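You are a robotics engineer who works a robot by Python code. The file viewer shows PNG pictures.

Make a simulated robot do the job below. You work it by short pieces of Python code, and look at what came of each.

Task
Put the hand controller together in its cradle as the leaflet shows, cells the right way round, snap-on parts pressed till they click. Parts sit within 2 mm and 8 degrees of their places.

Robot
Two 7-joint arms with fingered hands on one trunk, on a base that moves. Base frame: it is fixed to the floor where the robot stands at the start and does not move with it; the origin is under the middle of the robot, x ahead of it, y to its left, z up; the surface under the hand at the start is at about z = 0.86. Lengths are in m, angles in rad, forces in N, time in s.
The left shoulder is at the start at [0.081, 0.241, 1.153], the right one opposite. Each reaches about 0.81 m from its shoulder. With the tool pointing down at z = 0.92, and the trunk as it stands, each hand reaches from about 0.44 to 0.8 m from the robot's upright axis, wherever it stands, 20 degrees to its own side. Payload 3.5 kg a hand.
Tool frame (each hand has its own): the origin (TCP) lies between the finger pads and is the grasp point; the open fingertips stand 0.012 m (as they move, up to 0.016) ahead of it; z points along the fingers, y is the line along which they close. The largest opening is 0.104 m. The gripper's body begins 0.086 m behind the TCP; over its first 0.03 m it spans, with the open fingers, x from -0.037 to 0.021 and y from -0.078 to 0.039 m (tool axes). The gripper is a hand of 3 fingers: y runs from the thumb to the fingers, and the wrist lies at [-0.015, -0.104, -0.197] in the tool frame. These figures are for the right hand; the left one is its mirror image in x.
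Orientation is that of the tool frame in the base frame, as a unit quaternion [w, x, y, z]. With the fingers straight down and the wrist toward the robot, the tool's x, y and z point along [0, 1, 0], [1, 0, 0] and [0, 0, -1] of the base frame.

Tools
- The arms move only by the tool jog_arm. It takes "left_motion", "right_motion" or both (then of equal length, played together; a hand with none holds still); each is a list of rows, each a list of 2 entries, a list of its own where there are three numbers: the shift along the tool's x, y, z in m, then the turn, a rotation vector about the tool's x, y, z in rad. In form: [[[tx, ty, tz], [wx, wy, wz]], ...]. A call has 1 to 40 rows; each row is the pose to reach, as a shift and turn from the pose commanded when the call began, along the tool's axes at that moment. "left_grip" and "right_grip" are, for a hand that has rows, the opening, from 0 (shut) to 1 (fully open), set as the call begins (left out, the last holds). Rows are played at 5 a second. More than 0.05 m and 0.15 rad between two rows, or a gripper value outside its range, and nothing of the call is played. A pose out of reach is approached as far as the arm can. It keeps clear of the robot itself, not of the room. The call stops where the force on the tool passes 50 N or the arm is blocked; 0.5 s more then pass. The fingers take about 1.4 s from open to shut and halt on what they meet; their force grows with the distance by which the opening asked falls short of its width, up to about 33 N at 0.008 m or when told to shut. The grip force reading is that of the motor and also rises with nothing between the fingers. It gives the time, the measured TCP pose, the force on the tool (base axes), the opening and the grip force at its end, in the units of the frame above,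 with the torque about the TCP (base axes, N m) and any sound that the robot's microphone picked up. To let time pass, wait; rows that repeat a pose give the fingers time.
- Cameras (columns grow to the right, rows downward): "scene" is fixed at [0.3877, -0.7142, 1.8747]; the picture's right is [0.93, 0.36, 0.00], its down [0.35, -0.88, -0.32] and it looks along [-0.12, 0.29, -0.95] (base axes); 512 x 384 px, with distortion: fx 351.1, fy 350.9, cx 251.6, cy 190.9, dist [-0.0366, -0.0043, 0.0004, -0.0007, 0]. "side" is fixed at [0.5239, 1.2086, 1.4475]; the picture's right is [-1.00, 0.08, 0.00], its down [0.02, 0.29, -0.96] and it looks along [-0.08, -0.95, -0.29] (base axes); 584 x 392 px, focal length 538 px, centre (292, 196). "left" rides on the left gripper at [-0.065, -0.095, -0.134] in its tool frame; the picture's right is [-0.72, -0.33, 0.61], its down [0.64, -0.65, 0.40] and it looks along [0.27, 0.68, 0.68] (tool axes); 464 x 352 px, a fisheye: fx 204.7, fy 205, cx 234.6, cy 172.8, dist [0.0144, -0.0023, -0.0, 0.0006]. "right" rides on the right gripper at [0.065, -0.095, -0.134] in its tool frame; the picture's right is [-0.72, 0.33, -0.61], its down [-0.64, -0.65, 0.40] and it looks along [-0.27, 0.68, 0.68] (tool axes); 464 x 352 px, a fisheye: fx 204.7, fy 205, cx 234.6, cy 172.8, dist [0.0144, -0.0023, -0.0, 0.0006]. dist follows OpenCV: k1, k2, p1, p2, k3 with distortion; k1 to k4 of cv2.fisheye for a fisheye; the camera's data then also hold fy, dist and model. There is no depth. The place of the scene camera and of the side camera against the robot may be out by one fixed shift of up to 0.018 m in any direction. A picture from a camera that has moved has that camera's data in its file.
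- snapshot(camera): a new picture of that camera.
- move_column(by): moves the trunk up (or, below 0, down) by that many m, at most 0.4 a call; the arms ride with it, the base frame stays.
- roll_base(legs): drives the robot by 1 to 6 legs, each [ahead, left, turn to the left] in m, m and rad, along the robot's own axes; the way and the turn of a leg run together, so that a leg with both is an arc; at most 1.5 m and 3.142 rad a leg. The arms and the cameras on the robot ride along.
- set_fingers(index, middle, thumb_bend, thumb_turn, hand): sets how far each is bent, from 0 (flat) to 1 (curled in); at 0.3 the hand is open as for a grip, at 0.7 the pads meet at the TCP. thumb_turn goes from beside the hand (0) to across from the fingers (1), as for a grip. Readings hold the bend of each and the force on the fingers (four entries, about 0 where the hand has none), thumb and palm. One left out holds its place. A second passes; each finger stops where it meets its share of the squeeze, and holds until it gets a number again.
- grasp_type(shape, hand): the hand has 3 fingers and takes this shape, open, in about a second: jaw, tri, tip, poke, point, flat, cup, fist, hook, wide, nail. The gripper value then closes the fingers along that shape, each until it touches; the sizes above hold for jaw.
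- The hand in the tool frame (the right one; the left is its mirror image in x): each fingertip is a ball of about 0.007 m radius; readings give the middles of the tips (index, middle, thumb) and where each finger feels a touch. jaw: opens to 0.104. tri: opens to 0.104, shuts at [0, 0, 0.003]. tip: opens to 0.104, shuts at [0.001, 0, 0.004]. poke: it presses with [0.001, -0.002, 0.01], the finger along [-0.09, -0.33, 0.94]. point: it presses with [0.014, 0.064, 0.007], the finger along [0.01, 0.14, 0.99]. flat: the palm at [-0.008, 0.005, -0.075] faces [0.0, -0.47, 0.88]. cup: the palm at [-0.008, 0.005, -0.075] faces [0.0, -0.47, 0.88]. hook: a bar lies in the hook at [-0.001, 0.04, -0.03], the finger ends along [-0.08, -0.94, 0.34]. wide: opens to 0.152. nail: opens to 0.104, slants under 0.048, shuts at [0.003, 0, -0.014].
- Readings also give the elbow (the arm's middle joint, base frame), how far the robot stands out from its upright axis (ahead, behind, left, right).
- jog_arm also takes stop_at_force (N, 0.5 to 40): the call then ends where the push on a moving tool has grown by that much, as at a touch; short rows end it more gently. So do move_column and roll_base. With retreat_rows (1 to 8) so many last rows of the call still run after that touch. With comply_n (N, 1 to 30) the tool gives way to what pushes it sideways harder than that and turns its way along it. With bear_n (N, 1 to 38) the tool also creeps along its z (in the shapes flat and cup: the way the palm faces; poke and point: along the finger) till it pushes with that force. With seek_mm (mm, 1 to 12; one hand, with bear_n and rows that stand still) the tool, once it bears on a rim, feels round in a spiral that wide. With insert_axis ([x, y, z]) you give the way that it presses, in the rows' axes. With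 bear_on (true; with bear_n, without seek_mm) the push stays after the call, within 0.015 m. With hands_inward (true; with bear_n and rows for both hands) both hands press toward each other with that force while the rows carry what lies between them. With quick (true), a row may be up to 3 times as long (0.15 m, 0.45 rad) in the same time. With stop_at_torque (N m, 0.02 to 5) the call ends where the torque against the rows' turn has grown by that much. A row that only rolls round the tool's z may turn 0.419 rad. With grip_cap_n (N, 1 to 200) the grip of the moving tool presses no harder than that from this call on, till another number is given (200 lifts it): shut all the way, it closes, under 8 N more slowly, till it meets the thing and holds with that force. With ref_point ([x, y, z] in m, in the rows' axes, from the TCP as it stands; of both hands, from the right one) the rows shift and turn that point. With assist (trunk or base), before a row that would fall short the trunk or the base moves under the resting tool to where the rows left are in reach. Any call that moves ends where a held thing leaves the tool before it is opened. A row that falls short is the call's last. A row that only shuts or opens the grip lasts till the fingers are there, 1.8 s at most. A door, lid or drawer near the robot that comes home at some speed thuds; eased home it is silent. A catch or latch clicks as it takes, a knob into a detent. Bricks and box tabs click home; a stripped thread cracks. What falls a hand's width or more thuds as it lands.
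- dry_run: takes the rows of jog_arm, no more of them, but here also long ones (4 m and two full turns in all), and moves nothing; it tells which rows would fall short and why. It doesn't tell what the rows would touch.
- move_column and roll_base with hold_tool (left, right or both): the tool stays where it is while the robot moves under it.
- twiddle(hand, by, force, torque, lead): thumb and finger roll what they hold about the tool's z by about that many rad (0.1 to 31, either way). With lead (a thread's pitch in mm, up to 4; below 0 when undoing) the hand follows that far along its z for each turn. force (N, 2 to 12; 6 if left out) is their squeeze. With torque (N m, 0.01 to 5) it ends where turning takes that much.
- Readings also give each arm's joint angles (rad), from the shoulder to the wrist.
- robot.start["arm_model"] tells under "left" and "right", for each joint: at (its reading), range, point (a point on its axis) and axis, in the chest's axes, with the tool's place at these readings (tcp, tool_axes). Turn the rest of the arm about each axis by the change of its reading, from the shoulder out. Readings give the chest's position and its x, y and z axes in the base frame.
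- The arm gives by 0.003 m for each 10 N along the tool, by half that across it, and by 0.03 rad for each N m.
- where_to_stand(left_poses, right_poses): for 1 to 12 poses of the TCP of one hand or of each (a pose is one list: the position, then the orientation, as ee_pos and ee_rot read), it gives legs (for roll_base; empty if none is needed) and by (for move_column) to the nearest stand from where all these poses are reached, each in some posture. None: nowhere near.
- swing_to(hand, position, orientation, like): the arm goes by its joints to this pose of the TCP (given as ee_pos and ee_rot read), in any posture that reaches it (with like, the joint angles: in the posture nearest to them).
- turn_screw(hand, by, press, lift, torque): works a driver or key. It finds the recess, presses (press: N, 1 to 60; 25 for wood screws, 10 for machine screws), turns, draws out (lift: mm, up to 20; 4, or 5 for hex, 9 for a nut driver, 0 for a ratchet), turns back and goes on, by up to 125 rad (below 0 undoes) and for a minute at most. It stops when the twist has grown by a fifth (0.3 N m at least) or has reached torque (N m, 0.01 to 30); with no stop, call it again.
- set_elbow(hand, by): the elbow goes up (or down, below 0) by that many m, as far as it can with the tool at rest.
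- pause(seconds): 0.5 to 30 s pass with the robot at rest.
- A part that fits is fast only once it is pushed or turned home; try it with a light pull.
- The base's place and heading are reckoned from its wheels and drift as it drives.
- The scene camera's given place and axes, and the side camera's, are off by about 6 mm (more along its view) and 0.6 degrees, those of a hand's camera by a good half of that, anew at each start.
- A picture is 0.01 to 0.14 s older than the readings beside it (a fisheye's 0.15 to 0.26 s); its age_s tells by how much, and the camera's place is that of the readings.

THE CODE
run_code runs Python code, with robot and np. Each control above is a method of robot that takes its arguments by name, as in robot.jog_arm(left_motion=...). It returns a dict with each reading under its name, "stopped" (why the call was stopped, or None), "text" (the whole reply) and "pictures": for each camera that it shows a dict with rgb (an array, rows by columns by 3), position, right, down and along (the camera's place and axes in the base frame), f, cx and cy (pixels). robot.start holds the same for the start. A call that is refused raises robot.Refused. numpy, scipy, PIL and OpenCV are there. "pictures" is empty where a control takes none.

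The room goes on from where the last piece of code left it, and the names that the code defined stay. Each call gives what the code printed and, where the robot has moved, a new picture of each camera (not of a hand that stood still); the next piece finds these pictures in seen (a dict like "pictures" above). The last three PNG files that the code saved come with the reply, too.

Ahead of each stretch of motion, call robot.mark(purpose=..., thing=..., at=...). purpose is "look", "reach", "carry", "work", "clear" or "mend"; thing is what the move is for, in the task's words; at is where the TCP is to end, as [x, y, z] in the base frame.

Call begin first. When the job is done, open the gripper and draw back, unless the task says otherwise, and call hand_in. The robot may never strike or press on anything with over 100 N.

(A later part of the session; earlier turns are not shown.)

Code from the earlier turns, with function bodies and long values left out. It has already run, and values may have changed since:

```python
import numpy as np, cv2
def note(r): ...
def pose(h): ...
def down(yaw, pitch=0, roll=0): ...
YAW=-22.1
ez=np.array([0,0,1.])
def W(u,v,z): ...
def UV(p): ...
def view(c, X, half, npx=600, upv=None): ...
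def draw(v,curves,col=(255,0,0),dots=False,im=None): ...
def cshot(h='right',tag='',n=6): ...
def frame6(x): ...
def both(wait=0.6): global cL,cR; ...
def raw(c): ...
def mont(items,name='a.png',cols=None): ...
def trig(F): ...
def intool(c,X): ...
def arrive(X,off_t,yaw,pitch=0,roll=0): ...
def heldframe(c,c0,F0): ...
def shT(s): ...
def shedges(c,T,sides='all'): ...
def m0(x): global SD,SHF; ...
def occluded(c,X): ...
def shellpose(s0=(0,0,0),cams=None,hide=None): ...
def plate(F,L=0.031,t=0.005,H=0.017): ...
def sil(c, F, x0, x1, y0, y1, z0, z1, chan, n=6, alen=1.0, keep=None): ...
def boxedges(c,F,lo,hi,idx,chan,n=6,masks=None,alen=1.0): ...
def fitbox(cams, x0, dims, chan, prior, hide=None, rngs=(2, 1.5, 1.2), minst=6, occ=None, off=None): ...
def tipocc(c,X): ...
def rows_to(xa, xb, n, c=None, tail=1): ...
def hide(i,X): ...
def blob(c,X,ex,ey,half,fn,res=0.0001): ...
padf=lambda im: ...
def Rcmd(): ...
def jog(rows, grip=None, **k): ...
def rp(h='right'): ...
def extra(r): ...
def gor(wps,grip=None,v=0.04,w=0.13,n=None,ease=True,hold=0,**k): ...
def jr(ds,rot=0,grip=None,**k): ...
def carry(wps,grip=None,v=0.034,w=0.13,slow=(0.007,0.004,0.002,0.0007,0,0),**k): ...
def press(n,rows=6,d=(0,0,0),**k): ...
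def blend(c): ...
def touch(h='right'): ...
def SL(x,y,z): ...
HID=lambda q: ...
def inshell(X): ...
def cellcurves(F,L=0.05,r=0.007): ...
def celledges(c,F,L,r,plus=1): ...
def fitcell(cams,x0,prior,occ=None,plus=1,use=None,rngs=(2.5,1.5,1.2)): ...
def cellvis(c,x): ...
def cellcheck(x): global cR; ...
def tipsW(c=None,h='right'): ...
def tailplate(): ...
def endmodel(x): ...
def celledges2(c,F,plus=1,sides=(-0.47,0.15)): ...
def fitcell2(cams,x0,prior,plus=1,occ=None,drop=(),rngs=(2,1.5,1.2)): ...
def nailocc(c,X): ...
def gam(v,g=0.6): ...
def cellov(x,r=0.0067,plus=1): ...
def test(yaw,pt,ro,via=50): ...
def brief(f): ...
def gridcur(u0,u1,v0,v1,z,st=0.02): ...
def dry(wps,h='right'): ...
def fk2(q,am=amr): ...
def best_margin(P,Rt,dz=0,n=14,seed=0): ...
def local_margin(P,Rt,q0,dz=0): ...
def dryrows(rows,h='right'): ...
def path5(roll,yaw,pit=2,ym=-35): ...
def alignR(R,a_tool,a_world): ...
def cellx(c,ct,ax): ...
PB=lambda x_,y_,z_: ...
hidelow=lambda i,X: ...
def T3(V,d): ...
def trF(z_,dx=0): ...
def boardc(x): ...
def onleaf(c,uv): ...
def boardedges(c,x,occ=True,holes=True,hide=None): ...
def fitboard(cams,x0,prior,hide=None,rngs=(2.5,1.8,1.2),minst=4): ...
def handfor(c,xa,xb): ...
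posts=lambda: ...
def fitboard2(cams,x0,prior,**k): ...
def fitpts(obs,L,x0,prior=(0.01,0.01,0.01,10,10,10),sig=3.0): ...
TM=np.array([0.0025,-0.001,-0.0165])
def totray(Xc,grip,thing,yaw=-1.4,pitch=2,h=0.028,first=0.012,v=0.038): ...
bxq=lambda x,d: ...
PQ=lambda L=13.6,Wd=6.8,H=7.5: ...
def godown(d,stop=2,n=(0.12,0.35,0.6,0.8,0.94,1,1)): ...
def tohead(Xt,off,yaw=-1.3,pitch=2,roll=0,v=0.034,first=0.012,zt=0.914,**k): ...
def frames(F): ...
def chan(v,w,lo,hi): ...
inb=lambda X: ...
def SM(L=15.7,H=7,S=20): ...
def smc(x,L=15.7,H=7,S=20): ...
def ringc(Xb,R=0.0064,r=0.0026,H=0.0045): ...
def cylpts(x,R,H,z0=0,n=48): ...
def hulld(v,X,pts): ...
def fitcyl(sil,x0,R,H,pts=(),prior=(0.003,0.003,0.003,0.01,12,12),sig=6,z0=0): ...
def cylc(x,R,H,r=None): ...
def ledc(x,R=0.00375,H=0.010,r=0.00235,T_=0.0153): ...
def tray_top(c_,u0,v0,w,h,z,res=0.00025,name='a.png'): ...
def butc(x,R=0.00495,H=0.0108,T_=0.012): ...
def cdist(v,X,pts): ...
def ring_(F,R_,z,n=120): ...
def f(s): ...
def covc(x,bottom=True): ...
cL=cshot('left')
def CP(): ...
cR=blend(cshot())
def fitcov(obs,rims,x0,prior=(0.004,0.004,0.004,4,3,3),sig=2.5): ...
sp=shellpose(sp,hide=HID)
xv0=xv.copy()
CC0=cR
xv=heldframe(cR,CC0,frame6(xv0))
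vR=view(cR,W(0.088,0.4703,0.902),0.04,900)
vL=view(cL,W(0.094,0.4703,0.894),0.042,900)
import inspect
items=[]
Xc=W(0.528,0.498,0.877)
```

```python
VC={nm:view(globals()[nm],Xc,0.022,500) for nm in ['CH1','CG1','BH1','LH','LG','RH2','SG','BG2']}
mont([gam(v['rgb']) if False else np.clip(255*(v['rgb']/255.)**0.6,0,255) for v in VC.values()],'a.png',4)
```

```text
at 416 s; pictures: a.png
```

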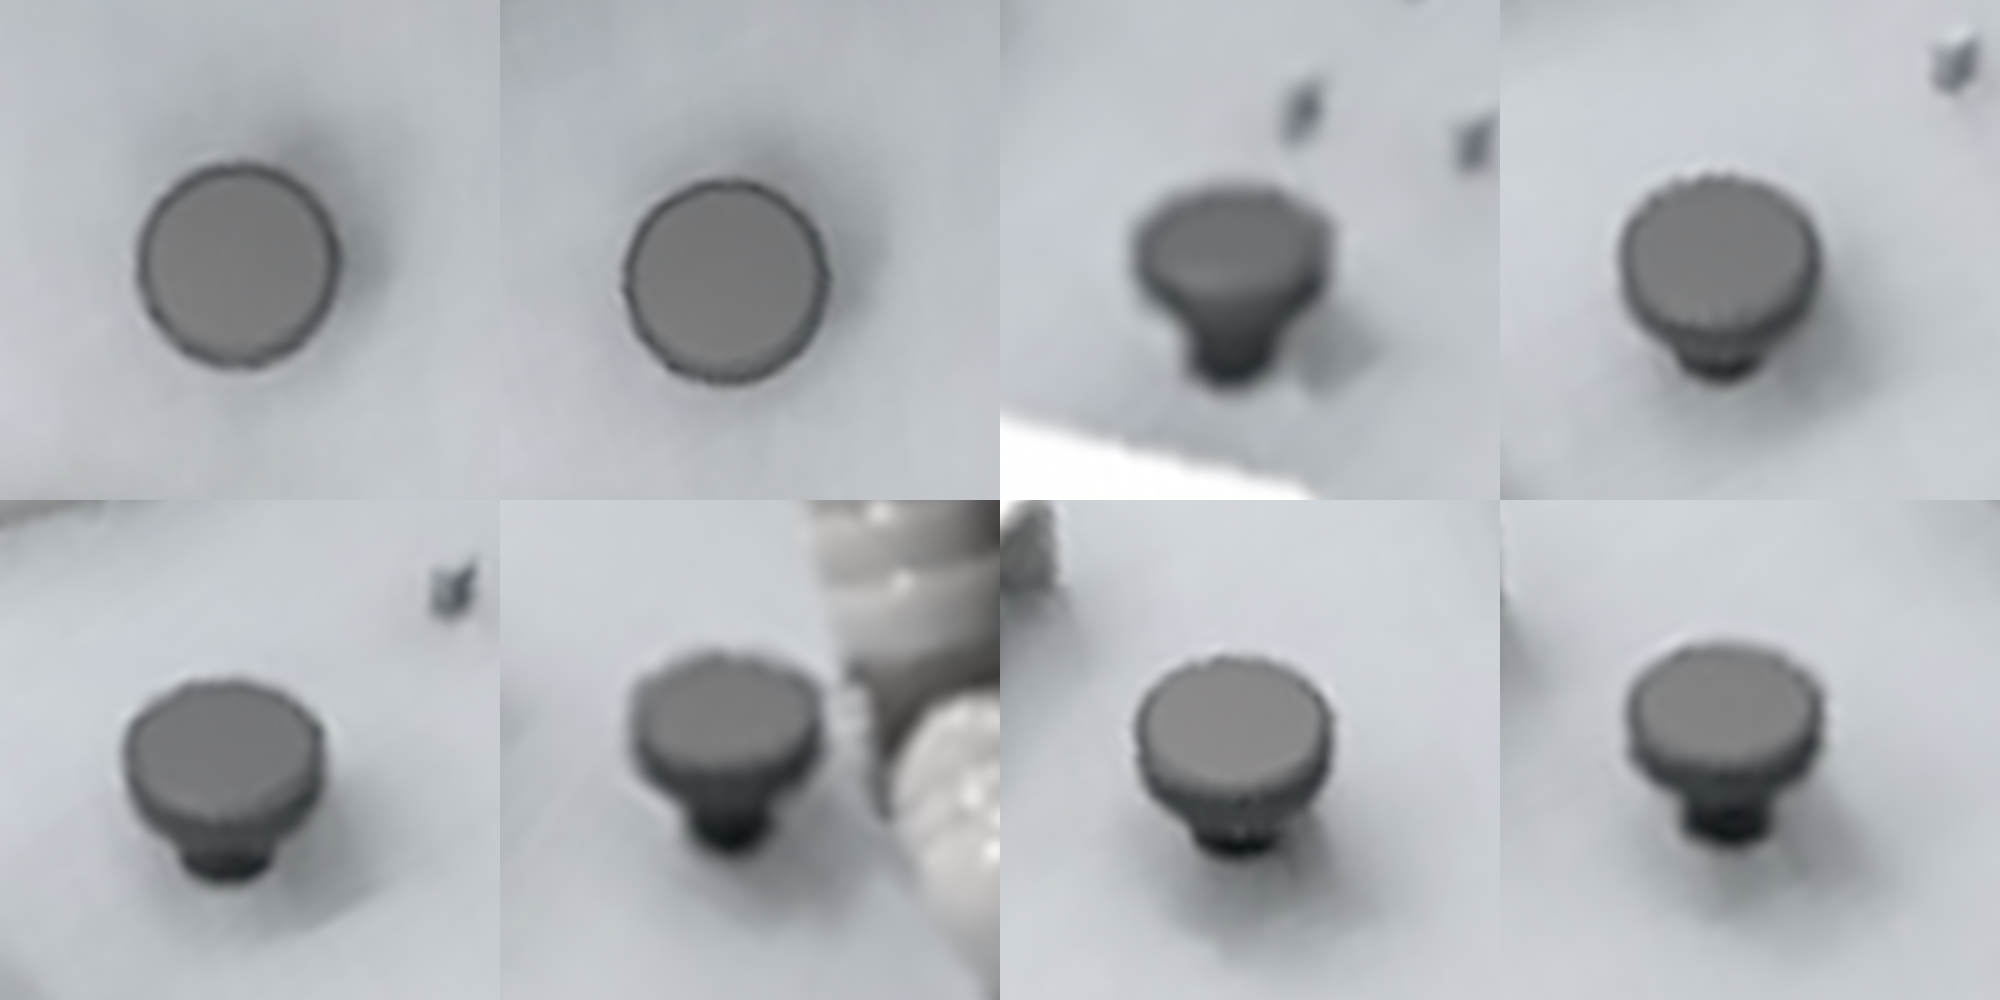

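```python
from scipy.optimize import least_squares
top={'CH1':(240,266),'CG1':(227,281),'BH1':(233,238),'LH':(220,254),'LG':(225,250),'RH2':(228,212),'SG':(235,225),'BG2':(226,203)}
def prj(v,X):
    d=np.array(X)-np.array(v['position'])
    z=d@np.array(v['along'])
    return np.array([v['cx']+v['f']*(d@np.array(v['right']))/z, v['cy']+v['f']*(d@np.array(v['down']))/z])
r=least_squares(lambda x:np.concatenate([prj(VC[k],W(*x))-np.array(p) for k,p in top.items()]),[0.528,0.498,0.88],x_scale=0.001)
print(np.round(r.x,4),np.round(r.fun.reshape(-1,2),0).tolist())
CAPT=r.x.copy()
def capc(x,Rh=8.8,Hh=4.5,H=15.0,Rn=4.0):
    # x = top centre uvz
    cs=[]
    for rr,dz in [(Rh-0.8,0),(Rh,-1),(Rh,-Hh),(Rn,-H)]:
        cs.append(np.array([W(x[0]+rr/1000*np.cos(a),x[1]+rr/1000*np.sin(a),x[2]+dz/1000) for a in np.linspace(0,2*np.pi,40)]))
    return cs
ims=[]
for k,v in VC.items():
    v2=dict(v); v2['rgb']=np.clip(255*(v['rgb']/255.)**0.6,0,255).astype(np.uint8)
    ims.append(draw(v2,capc(CAPT,H=(CAPT[2]-0.8665)*1000)))
mont(ims,'a.png',4)
```

```text
[0.5254 0.4989 0.8792] [[-7.0, 4.0], [9.0, -11.0], [-3.0, 3.0], [1.0, -11.0], [-4.0, -9.0], [-7.0, 10.0], [-6.0, -9.0], [-0.0, 15.0]]
at 416 s; pictures: a.png
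```

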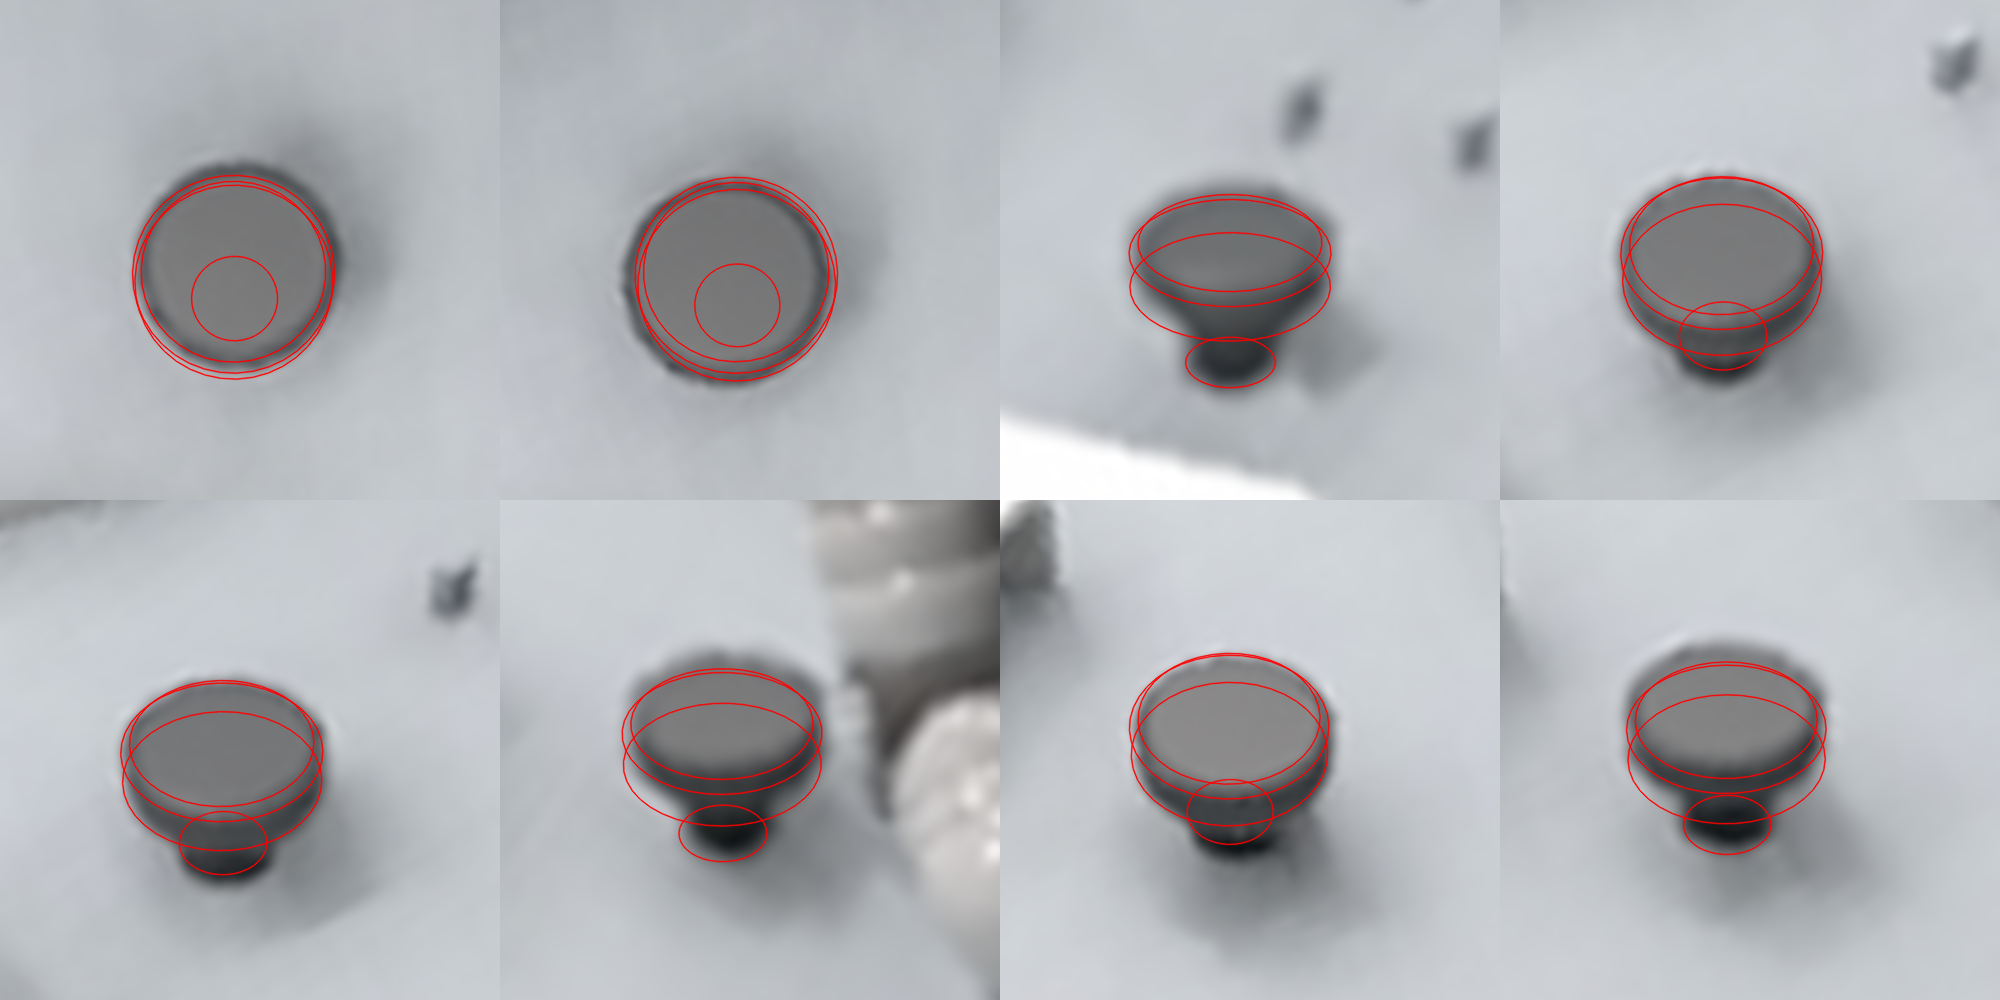

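```python
robot.mark(purpose='work',thing='top cover',at=[float(a) for a in W(0.092,0.470,0.9015)])
r=jr([(0,0,0.002),(0,0,0.0037),(0,0,0.0046),(0,0,0.0046),(0,0,0.0046)])
rp()
both(0)
Xh=W(0.094,0.4703,0.895)
mont([gam(view(cL,Xh,0.05,900)) if False else view(cL,Xh,0.05,900), view(cR,Xh,0.05,900)],'a.png',2)
```

```text
t 417.2 uvz [0.0915 0.4706 0.9006] ang [-0.9  0.2 -0.5] F [ 0.4 -0.5  1.7] open 0.0661 ff 5.3 3.9 9.4 
t 417.2 uvz [0.0915 0.4706 0.9006] ang [-0.9  0.2 -0.5] F [ 0.4 -0.5  1.7] open 0.0661 ff 5.3 3.9 9.4 
reg n 47 rms px 0.08 d [ 1.1 -0.8  1.2 -0.8  0.4  1.8] tcp [0.092  0.4705 0.8994]
   reg ang [-0.98  0.13 -0.52] cam [0.0913 0.4689 0.8992]
at 417 s; pictures: scene, side, a.png
```

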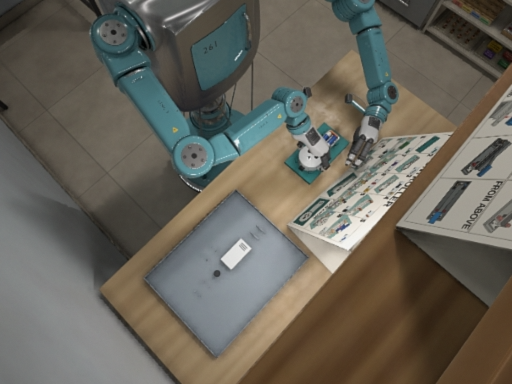

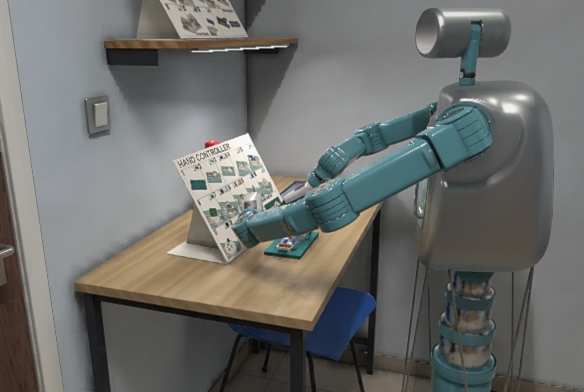

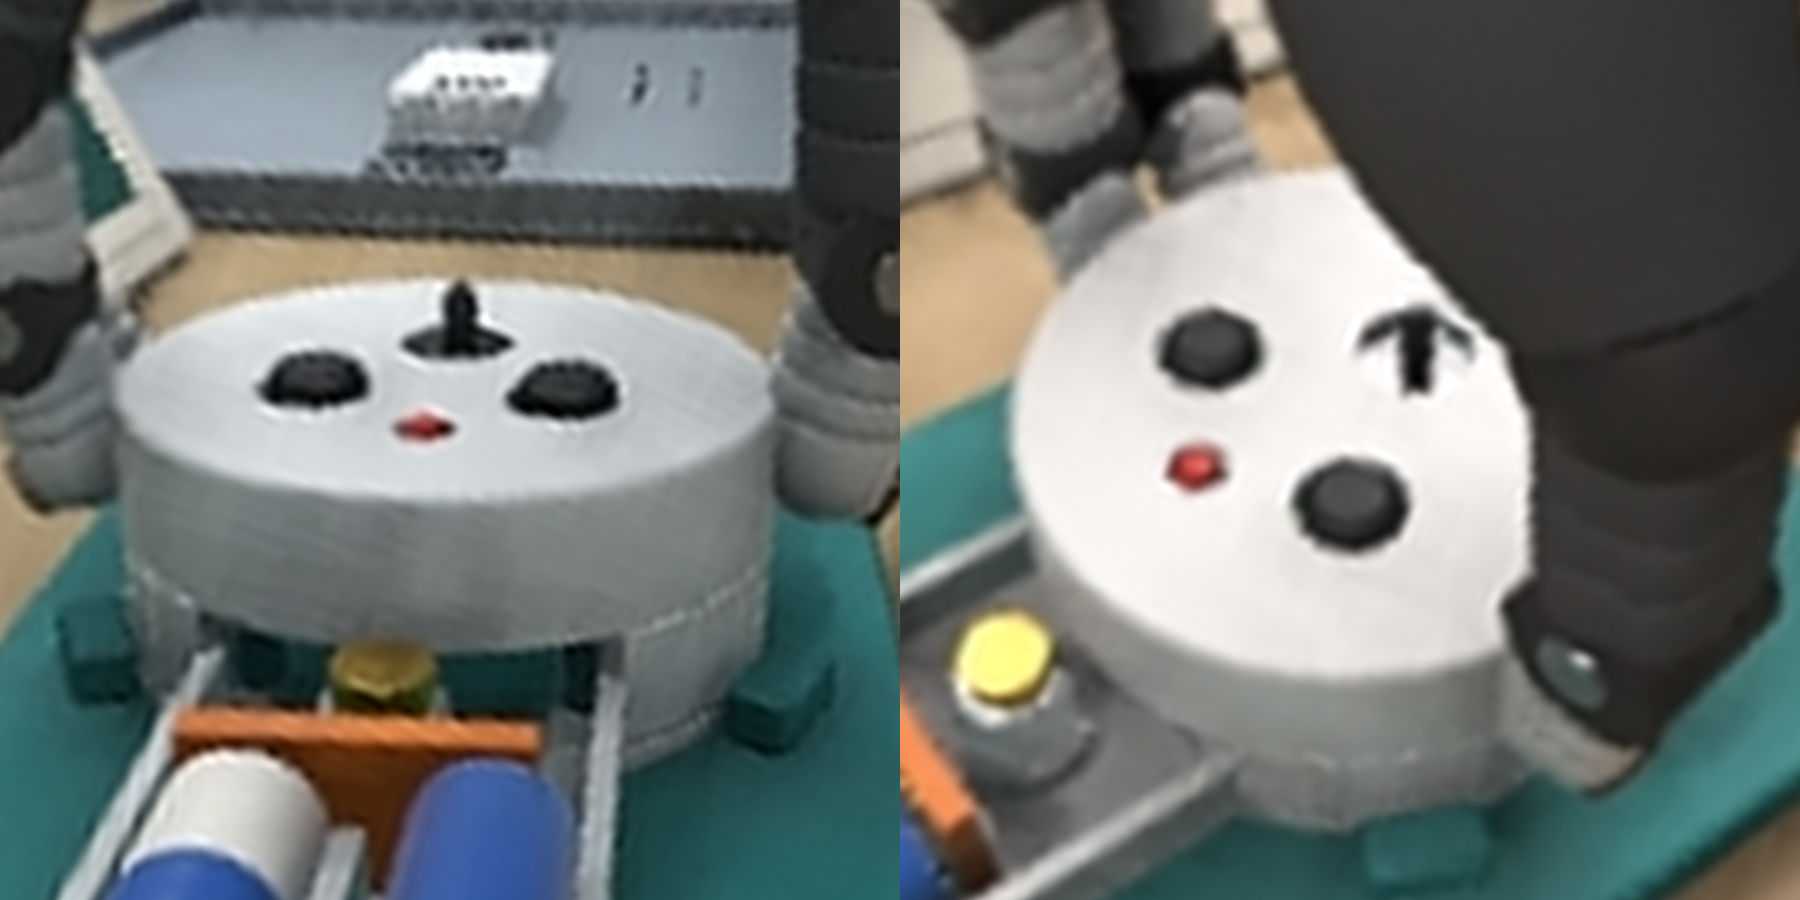

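```python
cL0=cL
r=jr([(0,0,0.0012),(0,0,0.002),(0,0,0.002),(0,0,0.002)])
both(0)
mont([view(cL0,Xh,0.05,900), view(cL,Xh,0.05,900)],'a.png',2)
```

```text
t 418.1 uvz [0.0929 0.4693 0.9004] ang [-0.9  0.3 -0.6] F [ 0.4 -0.2 -1.1] open 0.0662 ff 5.6 3.8 9.0 
reg n 47 rms px 0.09 d [ 0.1  0.1  0.1 -0.1  0.9  1.3] tcp [0.092  0.4701 0.9004]
   reg ang [-0.96  0.11 -0.65] cam [0.0918 0.47   0.9003]
at 418 s; pictures: scene, side, a.png
```

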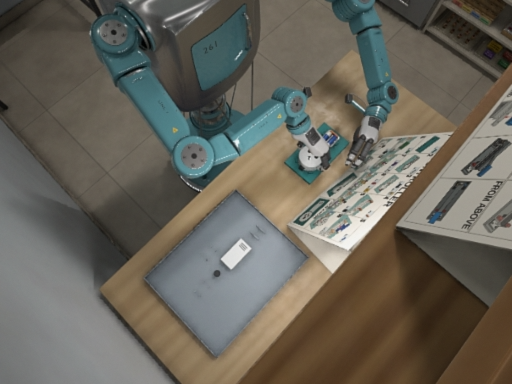

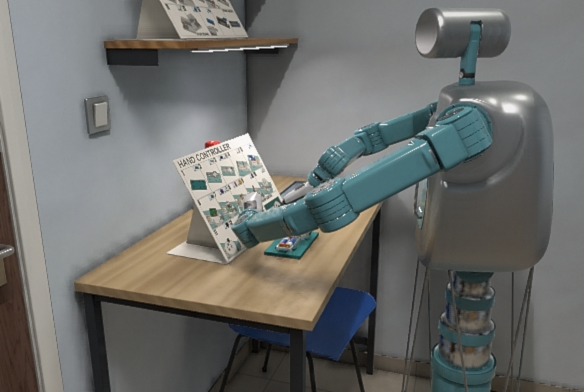

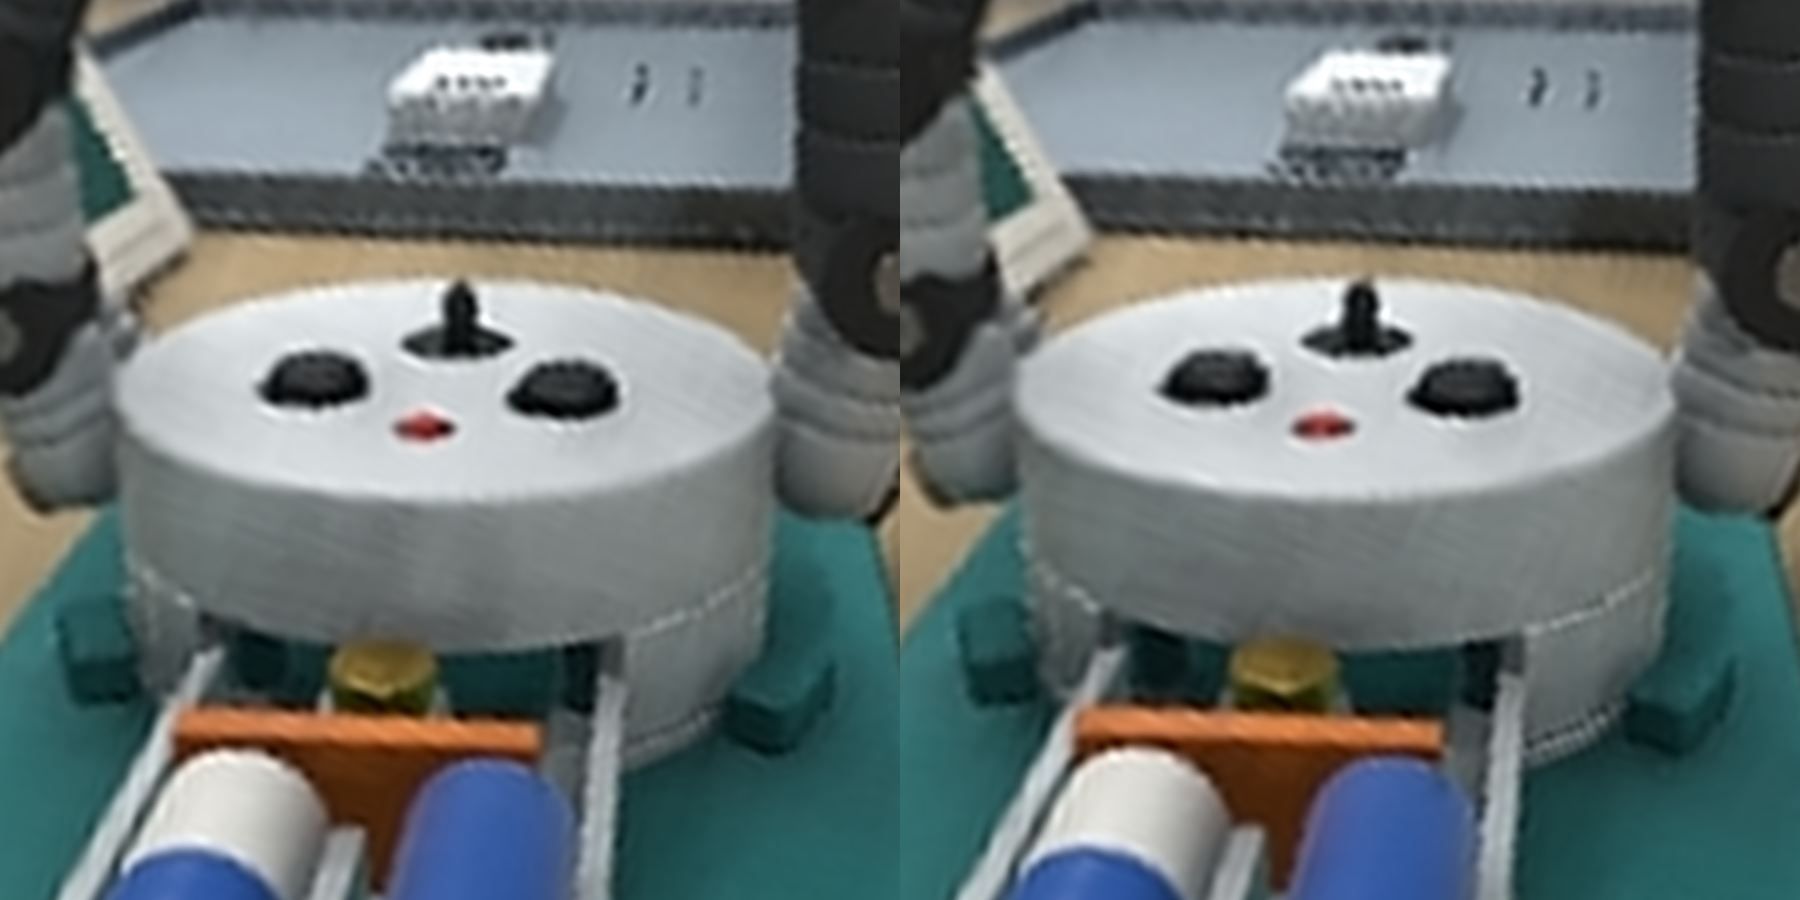

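```python
robot.mark(purpose='clear',thing='top cover',at=[float(a) for a in W(0.10,0.468,0.935)])
r=jr([(0,0,-0.0007),(0,0,-0.0007),(0,0,0.0),(0,0,0.005),(0,0,0.014),(0.002,-0.001,0.025),(0.008,-0.002,0.034)],grip=0.82)
print(brief(totray))
```

```text
t 420.7 uvz [0.0992 0.4681 0.9351] ang [-0.9  0.1 -0.6] F [ 0.2 -0.3 -0.9] open 0.0868 ff 0.1 0.0 0.0 
pose + NULL 'right' (1) unpack_sequence =p0, R0; arrive + NULL Xc ez h * + TM yaw, pitch 0 (5) unpack_sequence =pa, Ra; UV + NULL p0 (1) =u0; UV + NULL pa (1) =ua; max + NULL 0.912 ua 2 [] 0.014 + (2) =zt; W + NULL u0 0 [] 0.012 + u0 1 [] max + NULL u0 2 [] first + 0.905 (2) (3) R0 <TUP2> W + NULL 0.28 min + NULL 0.478 u0 1 [] ua 1 [] + 2 / (2) zt (3) down + NULL YAW ang + NULL R0 (1) 0 [] yaw + 2 / + pitch 0 (3) <TUP2> W + NULL ua 0 [] 0.03 - ua 1 [] zt (3) Ra <TUP2> pa, Ra <TUP2> <LIS4> =wps; robot mark + NULL|self 'reach' thing, pa ez h * - get_iter a swap <LIS0> swap get_iter for_iter:to L2 =a; float + NULL a (1) list_append jump_backward:to L1 end_for ; swap =a; ('purpose', 'thing', 'at') (3) ; carry + NULL wps, grip v ('v',) (3) RET; swap ; swap =a; reraise
at 421 s; pictures: scene, right, side
```

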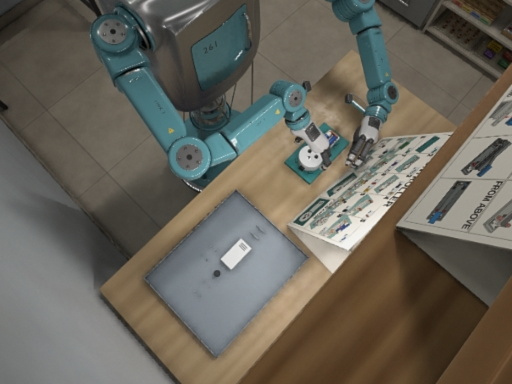

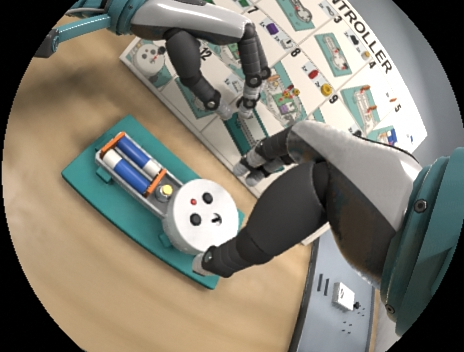

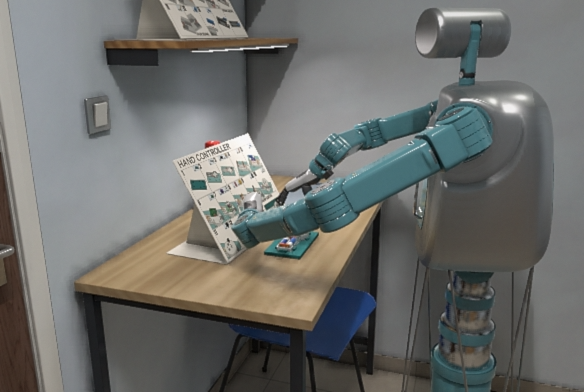

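```python
both(0)
ST_R,ST_L=cR,cL
sp=shellpose(sp,hide=HID); print(np.round(sp,4))
Xs=W(0.1035,0.4705,0.906)
vL=view(cL,Xs,0.015,700); vR=view(cR,Xs,0.015,700)
mont([vL,vR],'a.png',2)
```

```text
reg n 42 rms px 0.09 d [-2.6 -1.4  2.6 -0.1 -0.4 -1.3] tcp [0.098  0.469  0.9314]
   reg ang [-0.92  0.06 -0.62] cam [0.1    0.4672 0.9343]
fit [-0.0047  0.0008  0.0558] n 39 rms px 0.43
[-0.0047  0.0008  0.0558]
at 421 s; pictures: a.png
```

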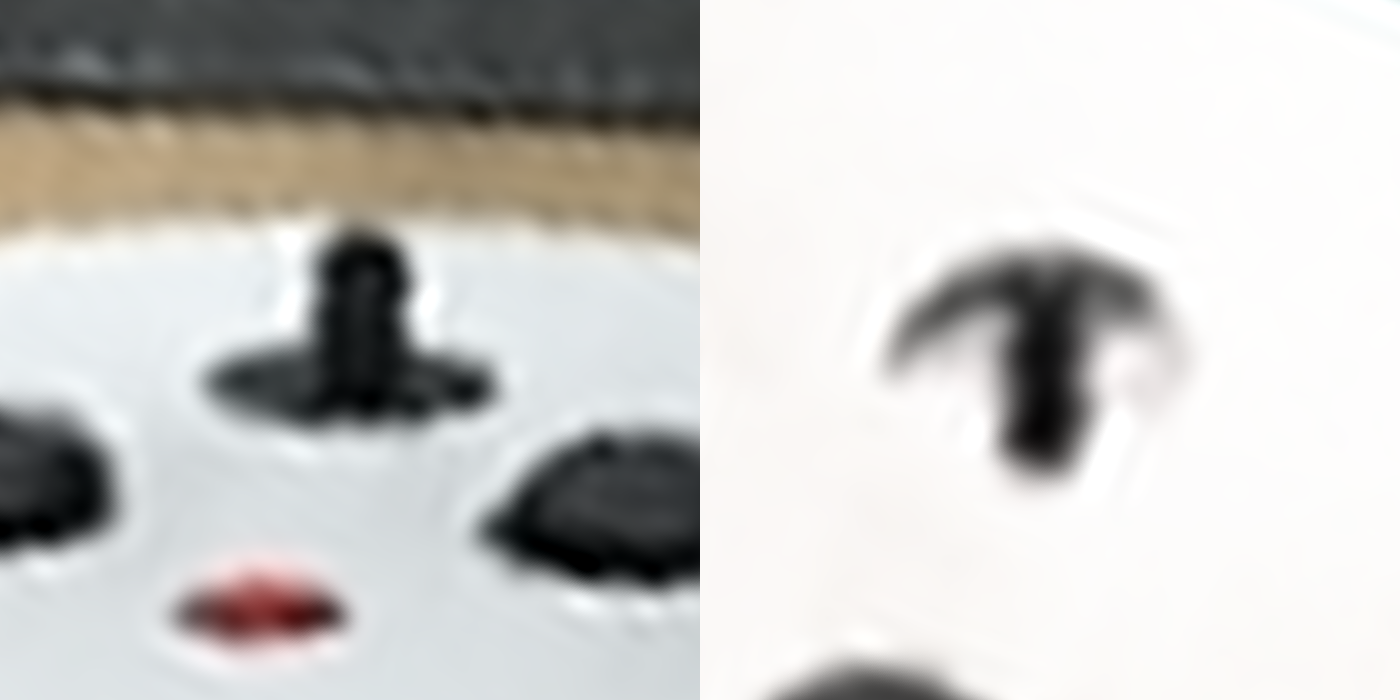

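```python
r=least_squares(lambda x:np.concatenate([prj(vL,W(*x))-np.array((362,240)),prj(vR,W(*x))-np.array((342,280))]),[0.1035,0.4705,0.91],x_scale=0.001)
print('stem top',np.round(r.x,4),np.round(r.fun,0))
sp=np.array([-0.001,0.0006,-0.03])
CAPB=W(CAPT[0],CAPT[1],0.8842)   # wanted ball-centre height for the grip
robot.mark(purpose='reach',thing='stick cap',at=[float(a) for a in arrive(CAPB,TM,-1.4,-4,0)[0]])
note(robot.grasp_type(shape='nail',hand='right'))
pa,Ra=arrive(CAPB+np.array([0,0,0.026]),TM,-1.4,-4,0)
ua=UV(pa); print(ua)
wps=[(W(0.16,0.468,0.934),down(YAW-1,-1,0)),(W(0.30,0.472,0.924),down(YAW-1.2,-3,0)),(W(ua[0]-0.03,ua[1]-0.002,0.910),Ra),(pa,Ra)]
print(dry(wps))
```

```text
stem top [0.103  0.4702 0.9112] [-6. -4.  3.  7.]
[0.5279 0.4987 0.8937]
(4, 'every row is in reach')
at 422 s; pictures: scene, right, side
```

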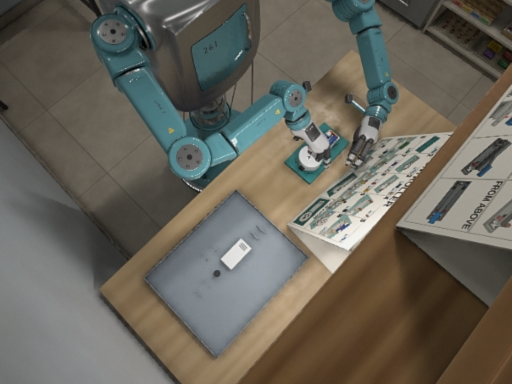

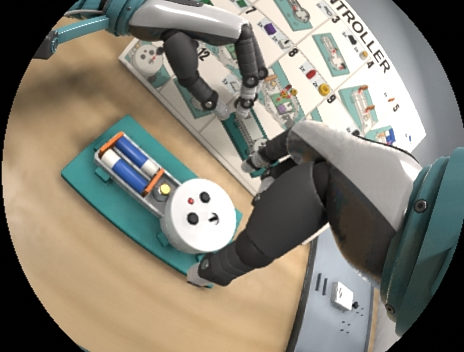

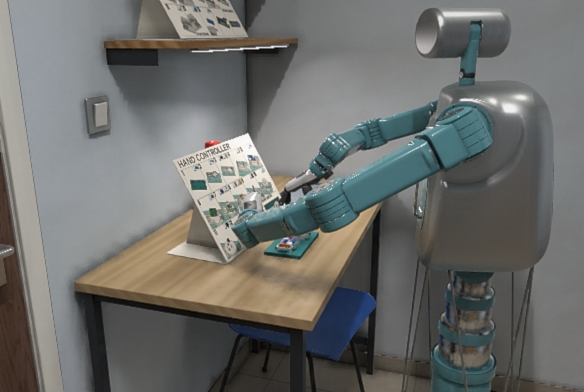

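```python
r=carry(wps,0.28,0.038)
cR=blend(cshot()); KH=cR
tw=tipsW(cR) if 'c' in inspect.signature(tipsW).parameters else None
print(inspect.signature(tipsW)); print(tw)
v=view(cR,W(CAPT[0],CAPT[1],0.888),0.04,1000)
mont([draw(v,capc(CAPT,H=13.3))],'a.png',1)
```

```text
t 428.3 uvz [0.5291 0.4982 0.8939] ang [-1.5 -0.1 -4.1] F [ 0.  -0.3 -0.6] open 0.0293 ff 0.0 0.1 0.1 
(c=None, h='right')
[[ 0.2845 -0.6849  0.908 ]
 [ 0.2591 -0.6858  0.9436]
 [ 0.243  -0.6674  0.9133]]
at 428 s; pictures: scene, right, side, a.png
```

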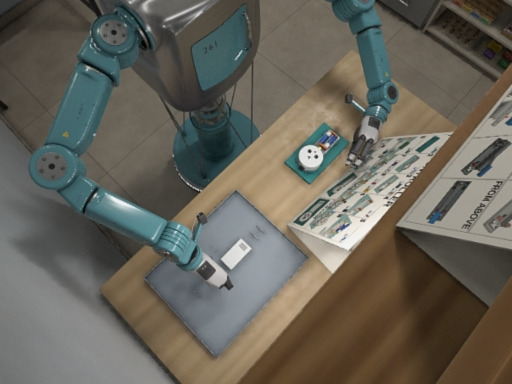

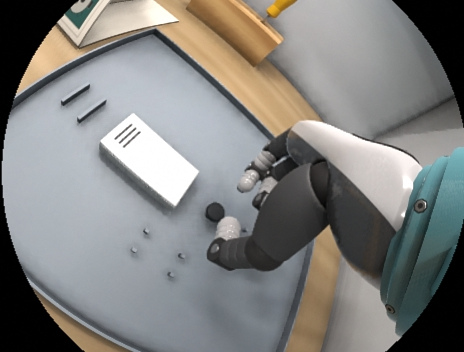

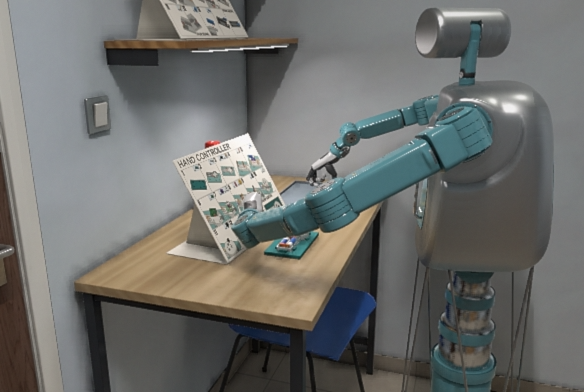

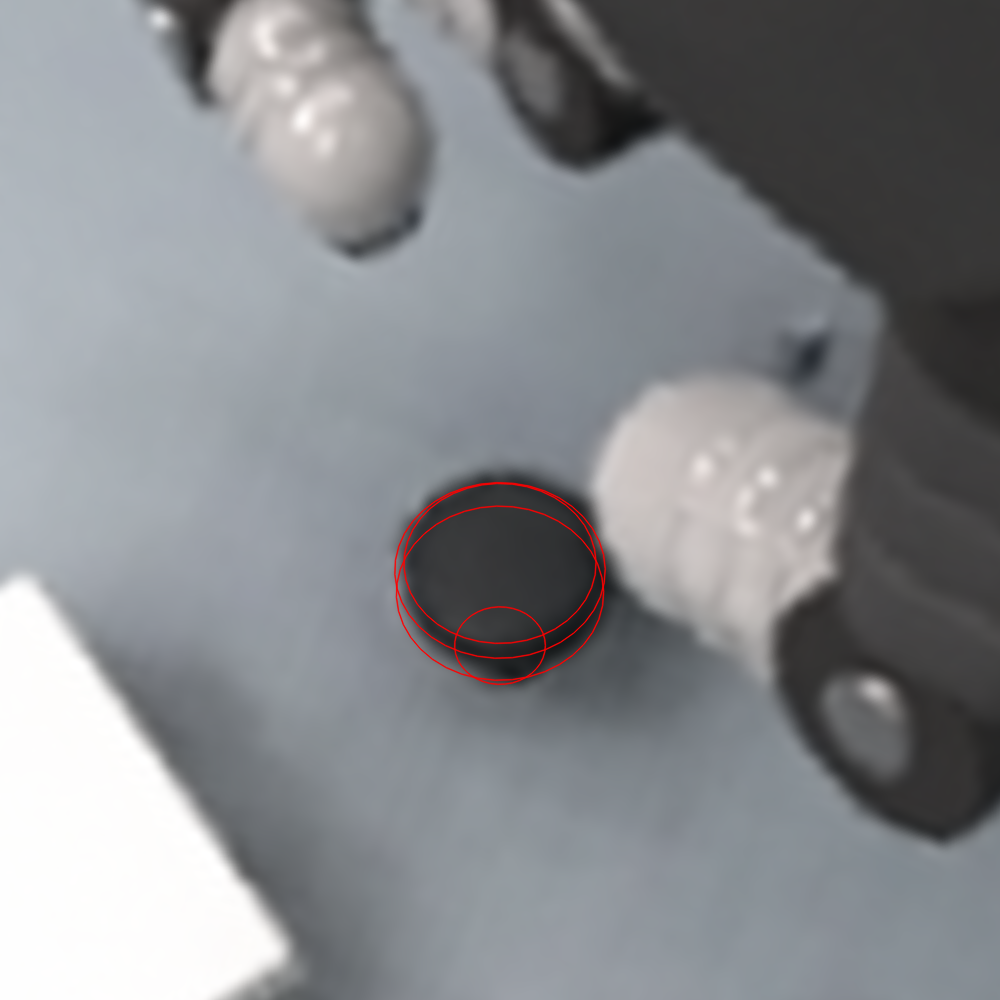

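```python
vv=view(cR,W(CAPT[0],CAPT[1],0.875),0.016,800)
v2=dict(vv); v2['rgb']=np.clip(255*(vv['rgb']/255.)**0.5,0,255).astype(np.uint8)
mont([v2['rgb'],draw(v2,capc(CAPT+np.array([0.0004,0.0002,0.0006]),H=13.8,Hh=3.8))],'a.png',2)
tw=tipsW(cR); print([np.round(UV(t),4) for t in tw]); mid=(tw[0]+tw[2])/2; print('mid',np.round(UV(mid),4))
print(np.round(intool(cR,tw[0]),4),np.round(intool(cR,tw[2]),4))
print(brief(godown))
```

```text
[array([0.5275, 0.5213, 0.908 ]), array([0.5379, 0.4981, 0.9436]), array([0.5269, 0.4762, 0.9133])]
mid [0.5272 0.4988 0.9106]
[ 0.0022  0.0218 -0.0157] [ 0.0017 -0.0235 -0.0178]
jr + NULL n get_iter a swap <LIS0> swap get_iter for_iter:to L2 =a, d; 0 [] min + NULL 1 a 1.6 * (2) * d 1 [] min + NULL 1 a 1.6 * (2) * d 2 [] a * <TUP3> list_append jump_backward:to L1 end_for ; swap =a; stop ('stop_at_force',) (2) RET; swap ; swap =a; reraise
at 428 s; pictures: a.png
```

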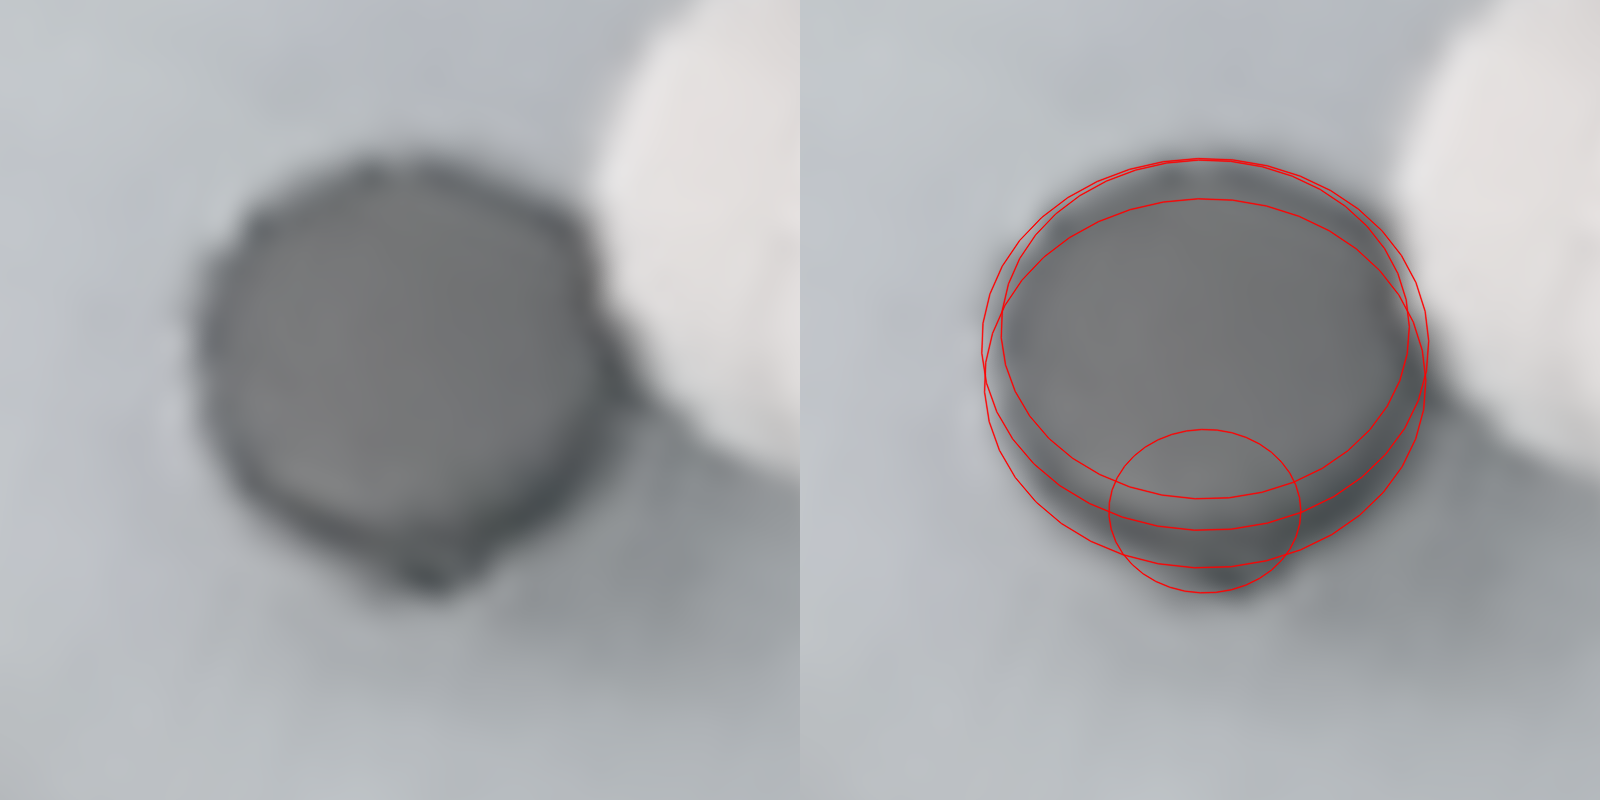

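```python
r=godown([-0.0011,-0.0002,-0.0257])
cR=blend(cshot()); KG=cR
tw=tipsW(cR); print([np.round(UV(t),4) for t in tw]); mid=(tw[0]+tw[2])/2; print('mid',np.round(UV(mid),4))
vv=view(cR,W(CAPT[0],CAPT[1],0.878),0.028,900)
v2=dict(vv); v2['rgb']=np.clip(255*(vv['rgb']/255.)**0.6,0,255).astype(np.uint8)
CP=CAPT+np.array([0.0004,0.0002,0.0006])
mont([v2['rgb'],draw(v2,capc(CP,H=13.8,Hh=3.8))],'a.png',2)
```

```text
t 430.0 uvz [0.5268 0.4989 0.8686] ang [-1.5 -0.  -4. ] F [-1.1 -0.1 -0.9] open 0.0293 ff 0.1 0.0 0.1 
[array([0.5254, 0.5218, 0.883 ]), array([0.5358, 0.4986, 0.9186]), array([0.5248, 0.4767, 0.8883])]
mid [0.5251 0.4993 0.8856]
at 430 s; pictures: scene, right, side, a.png
```

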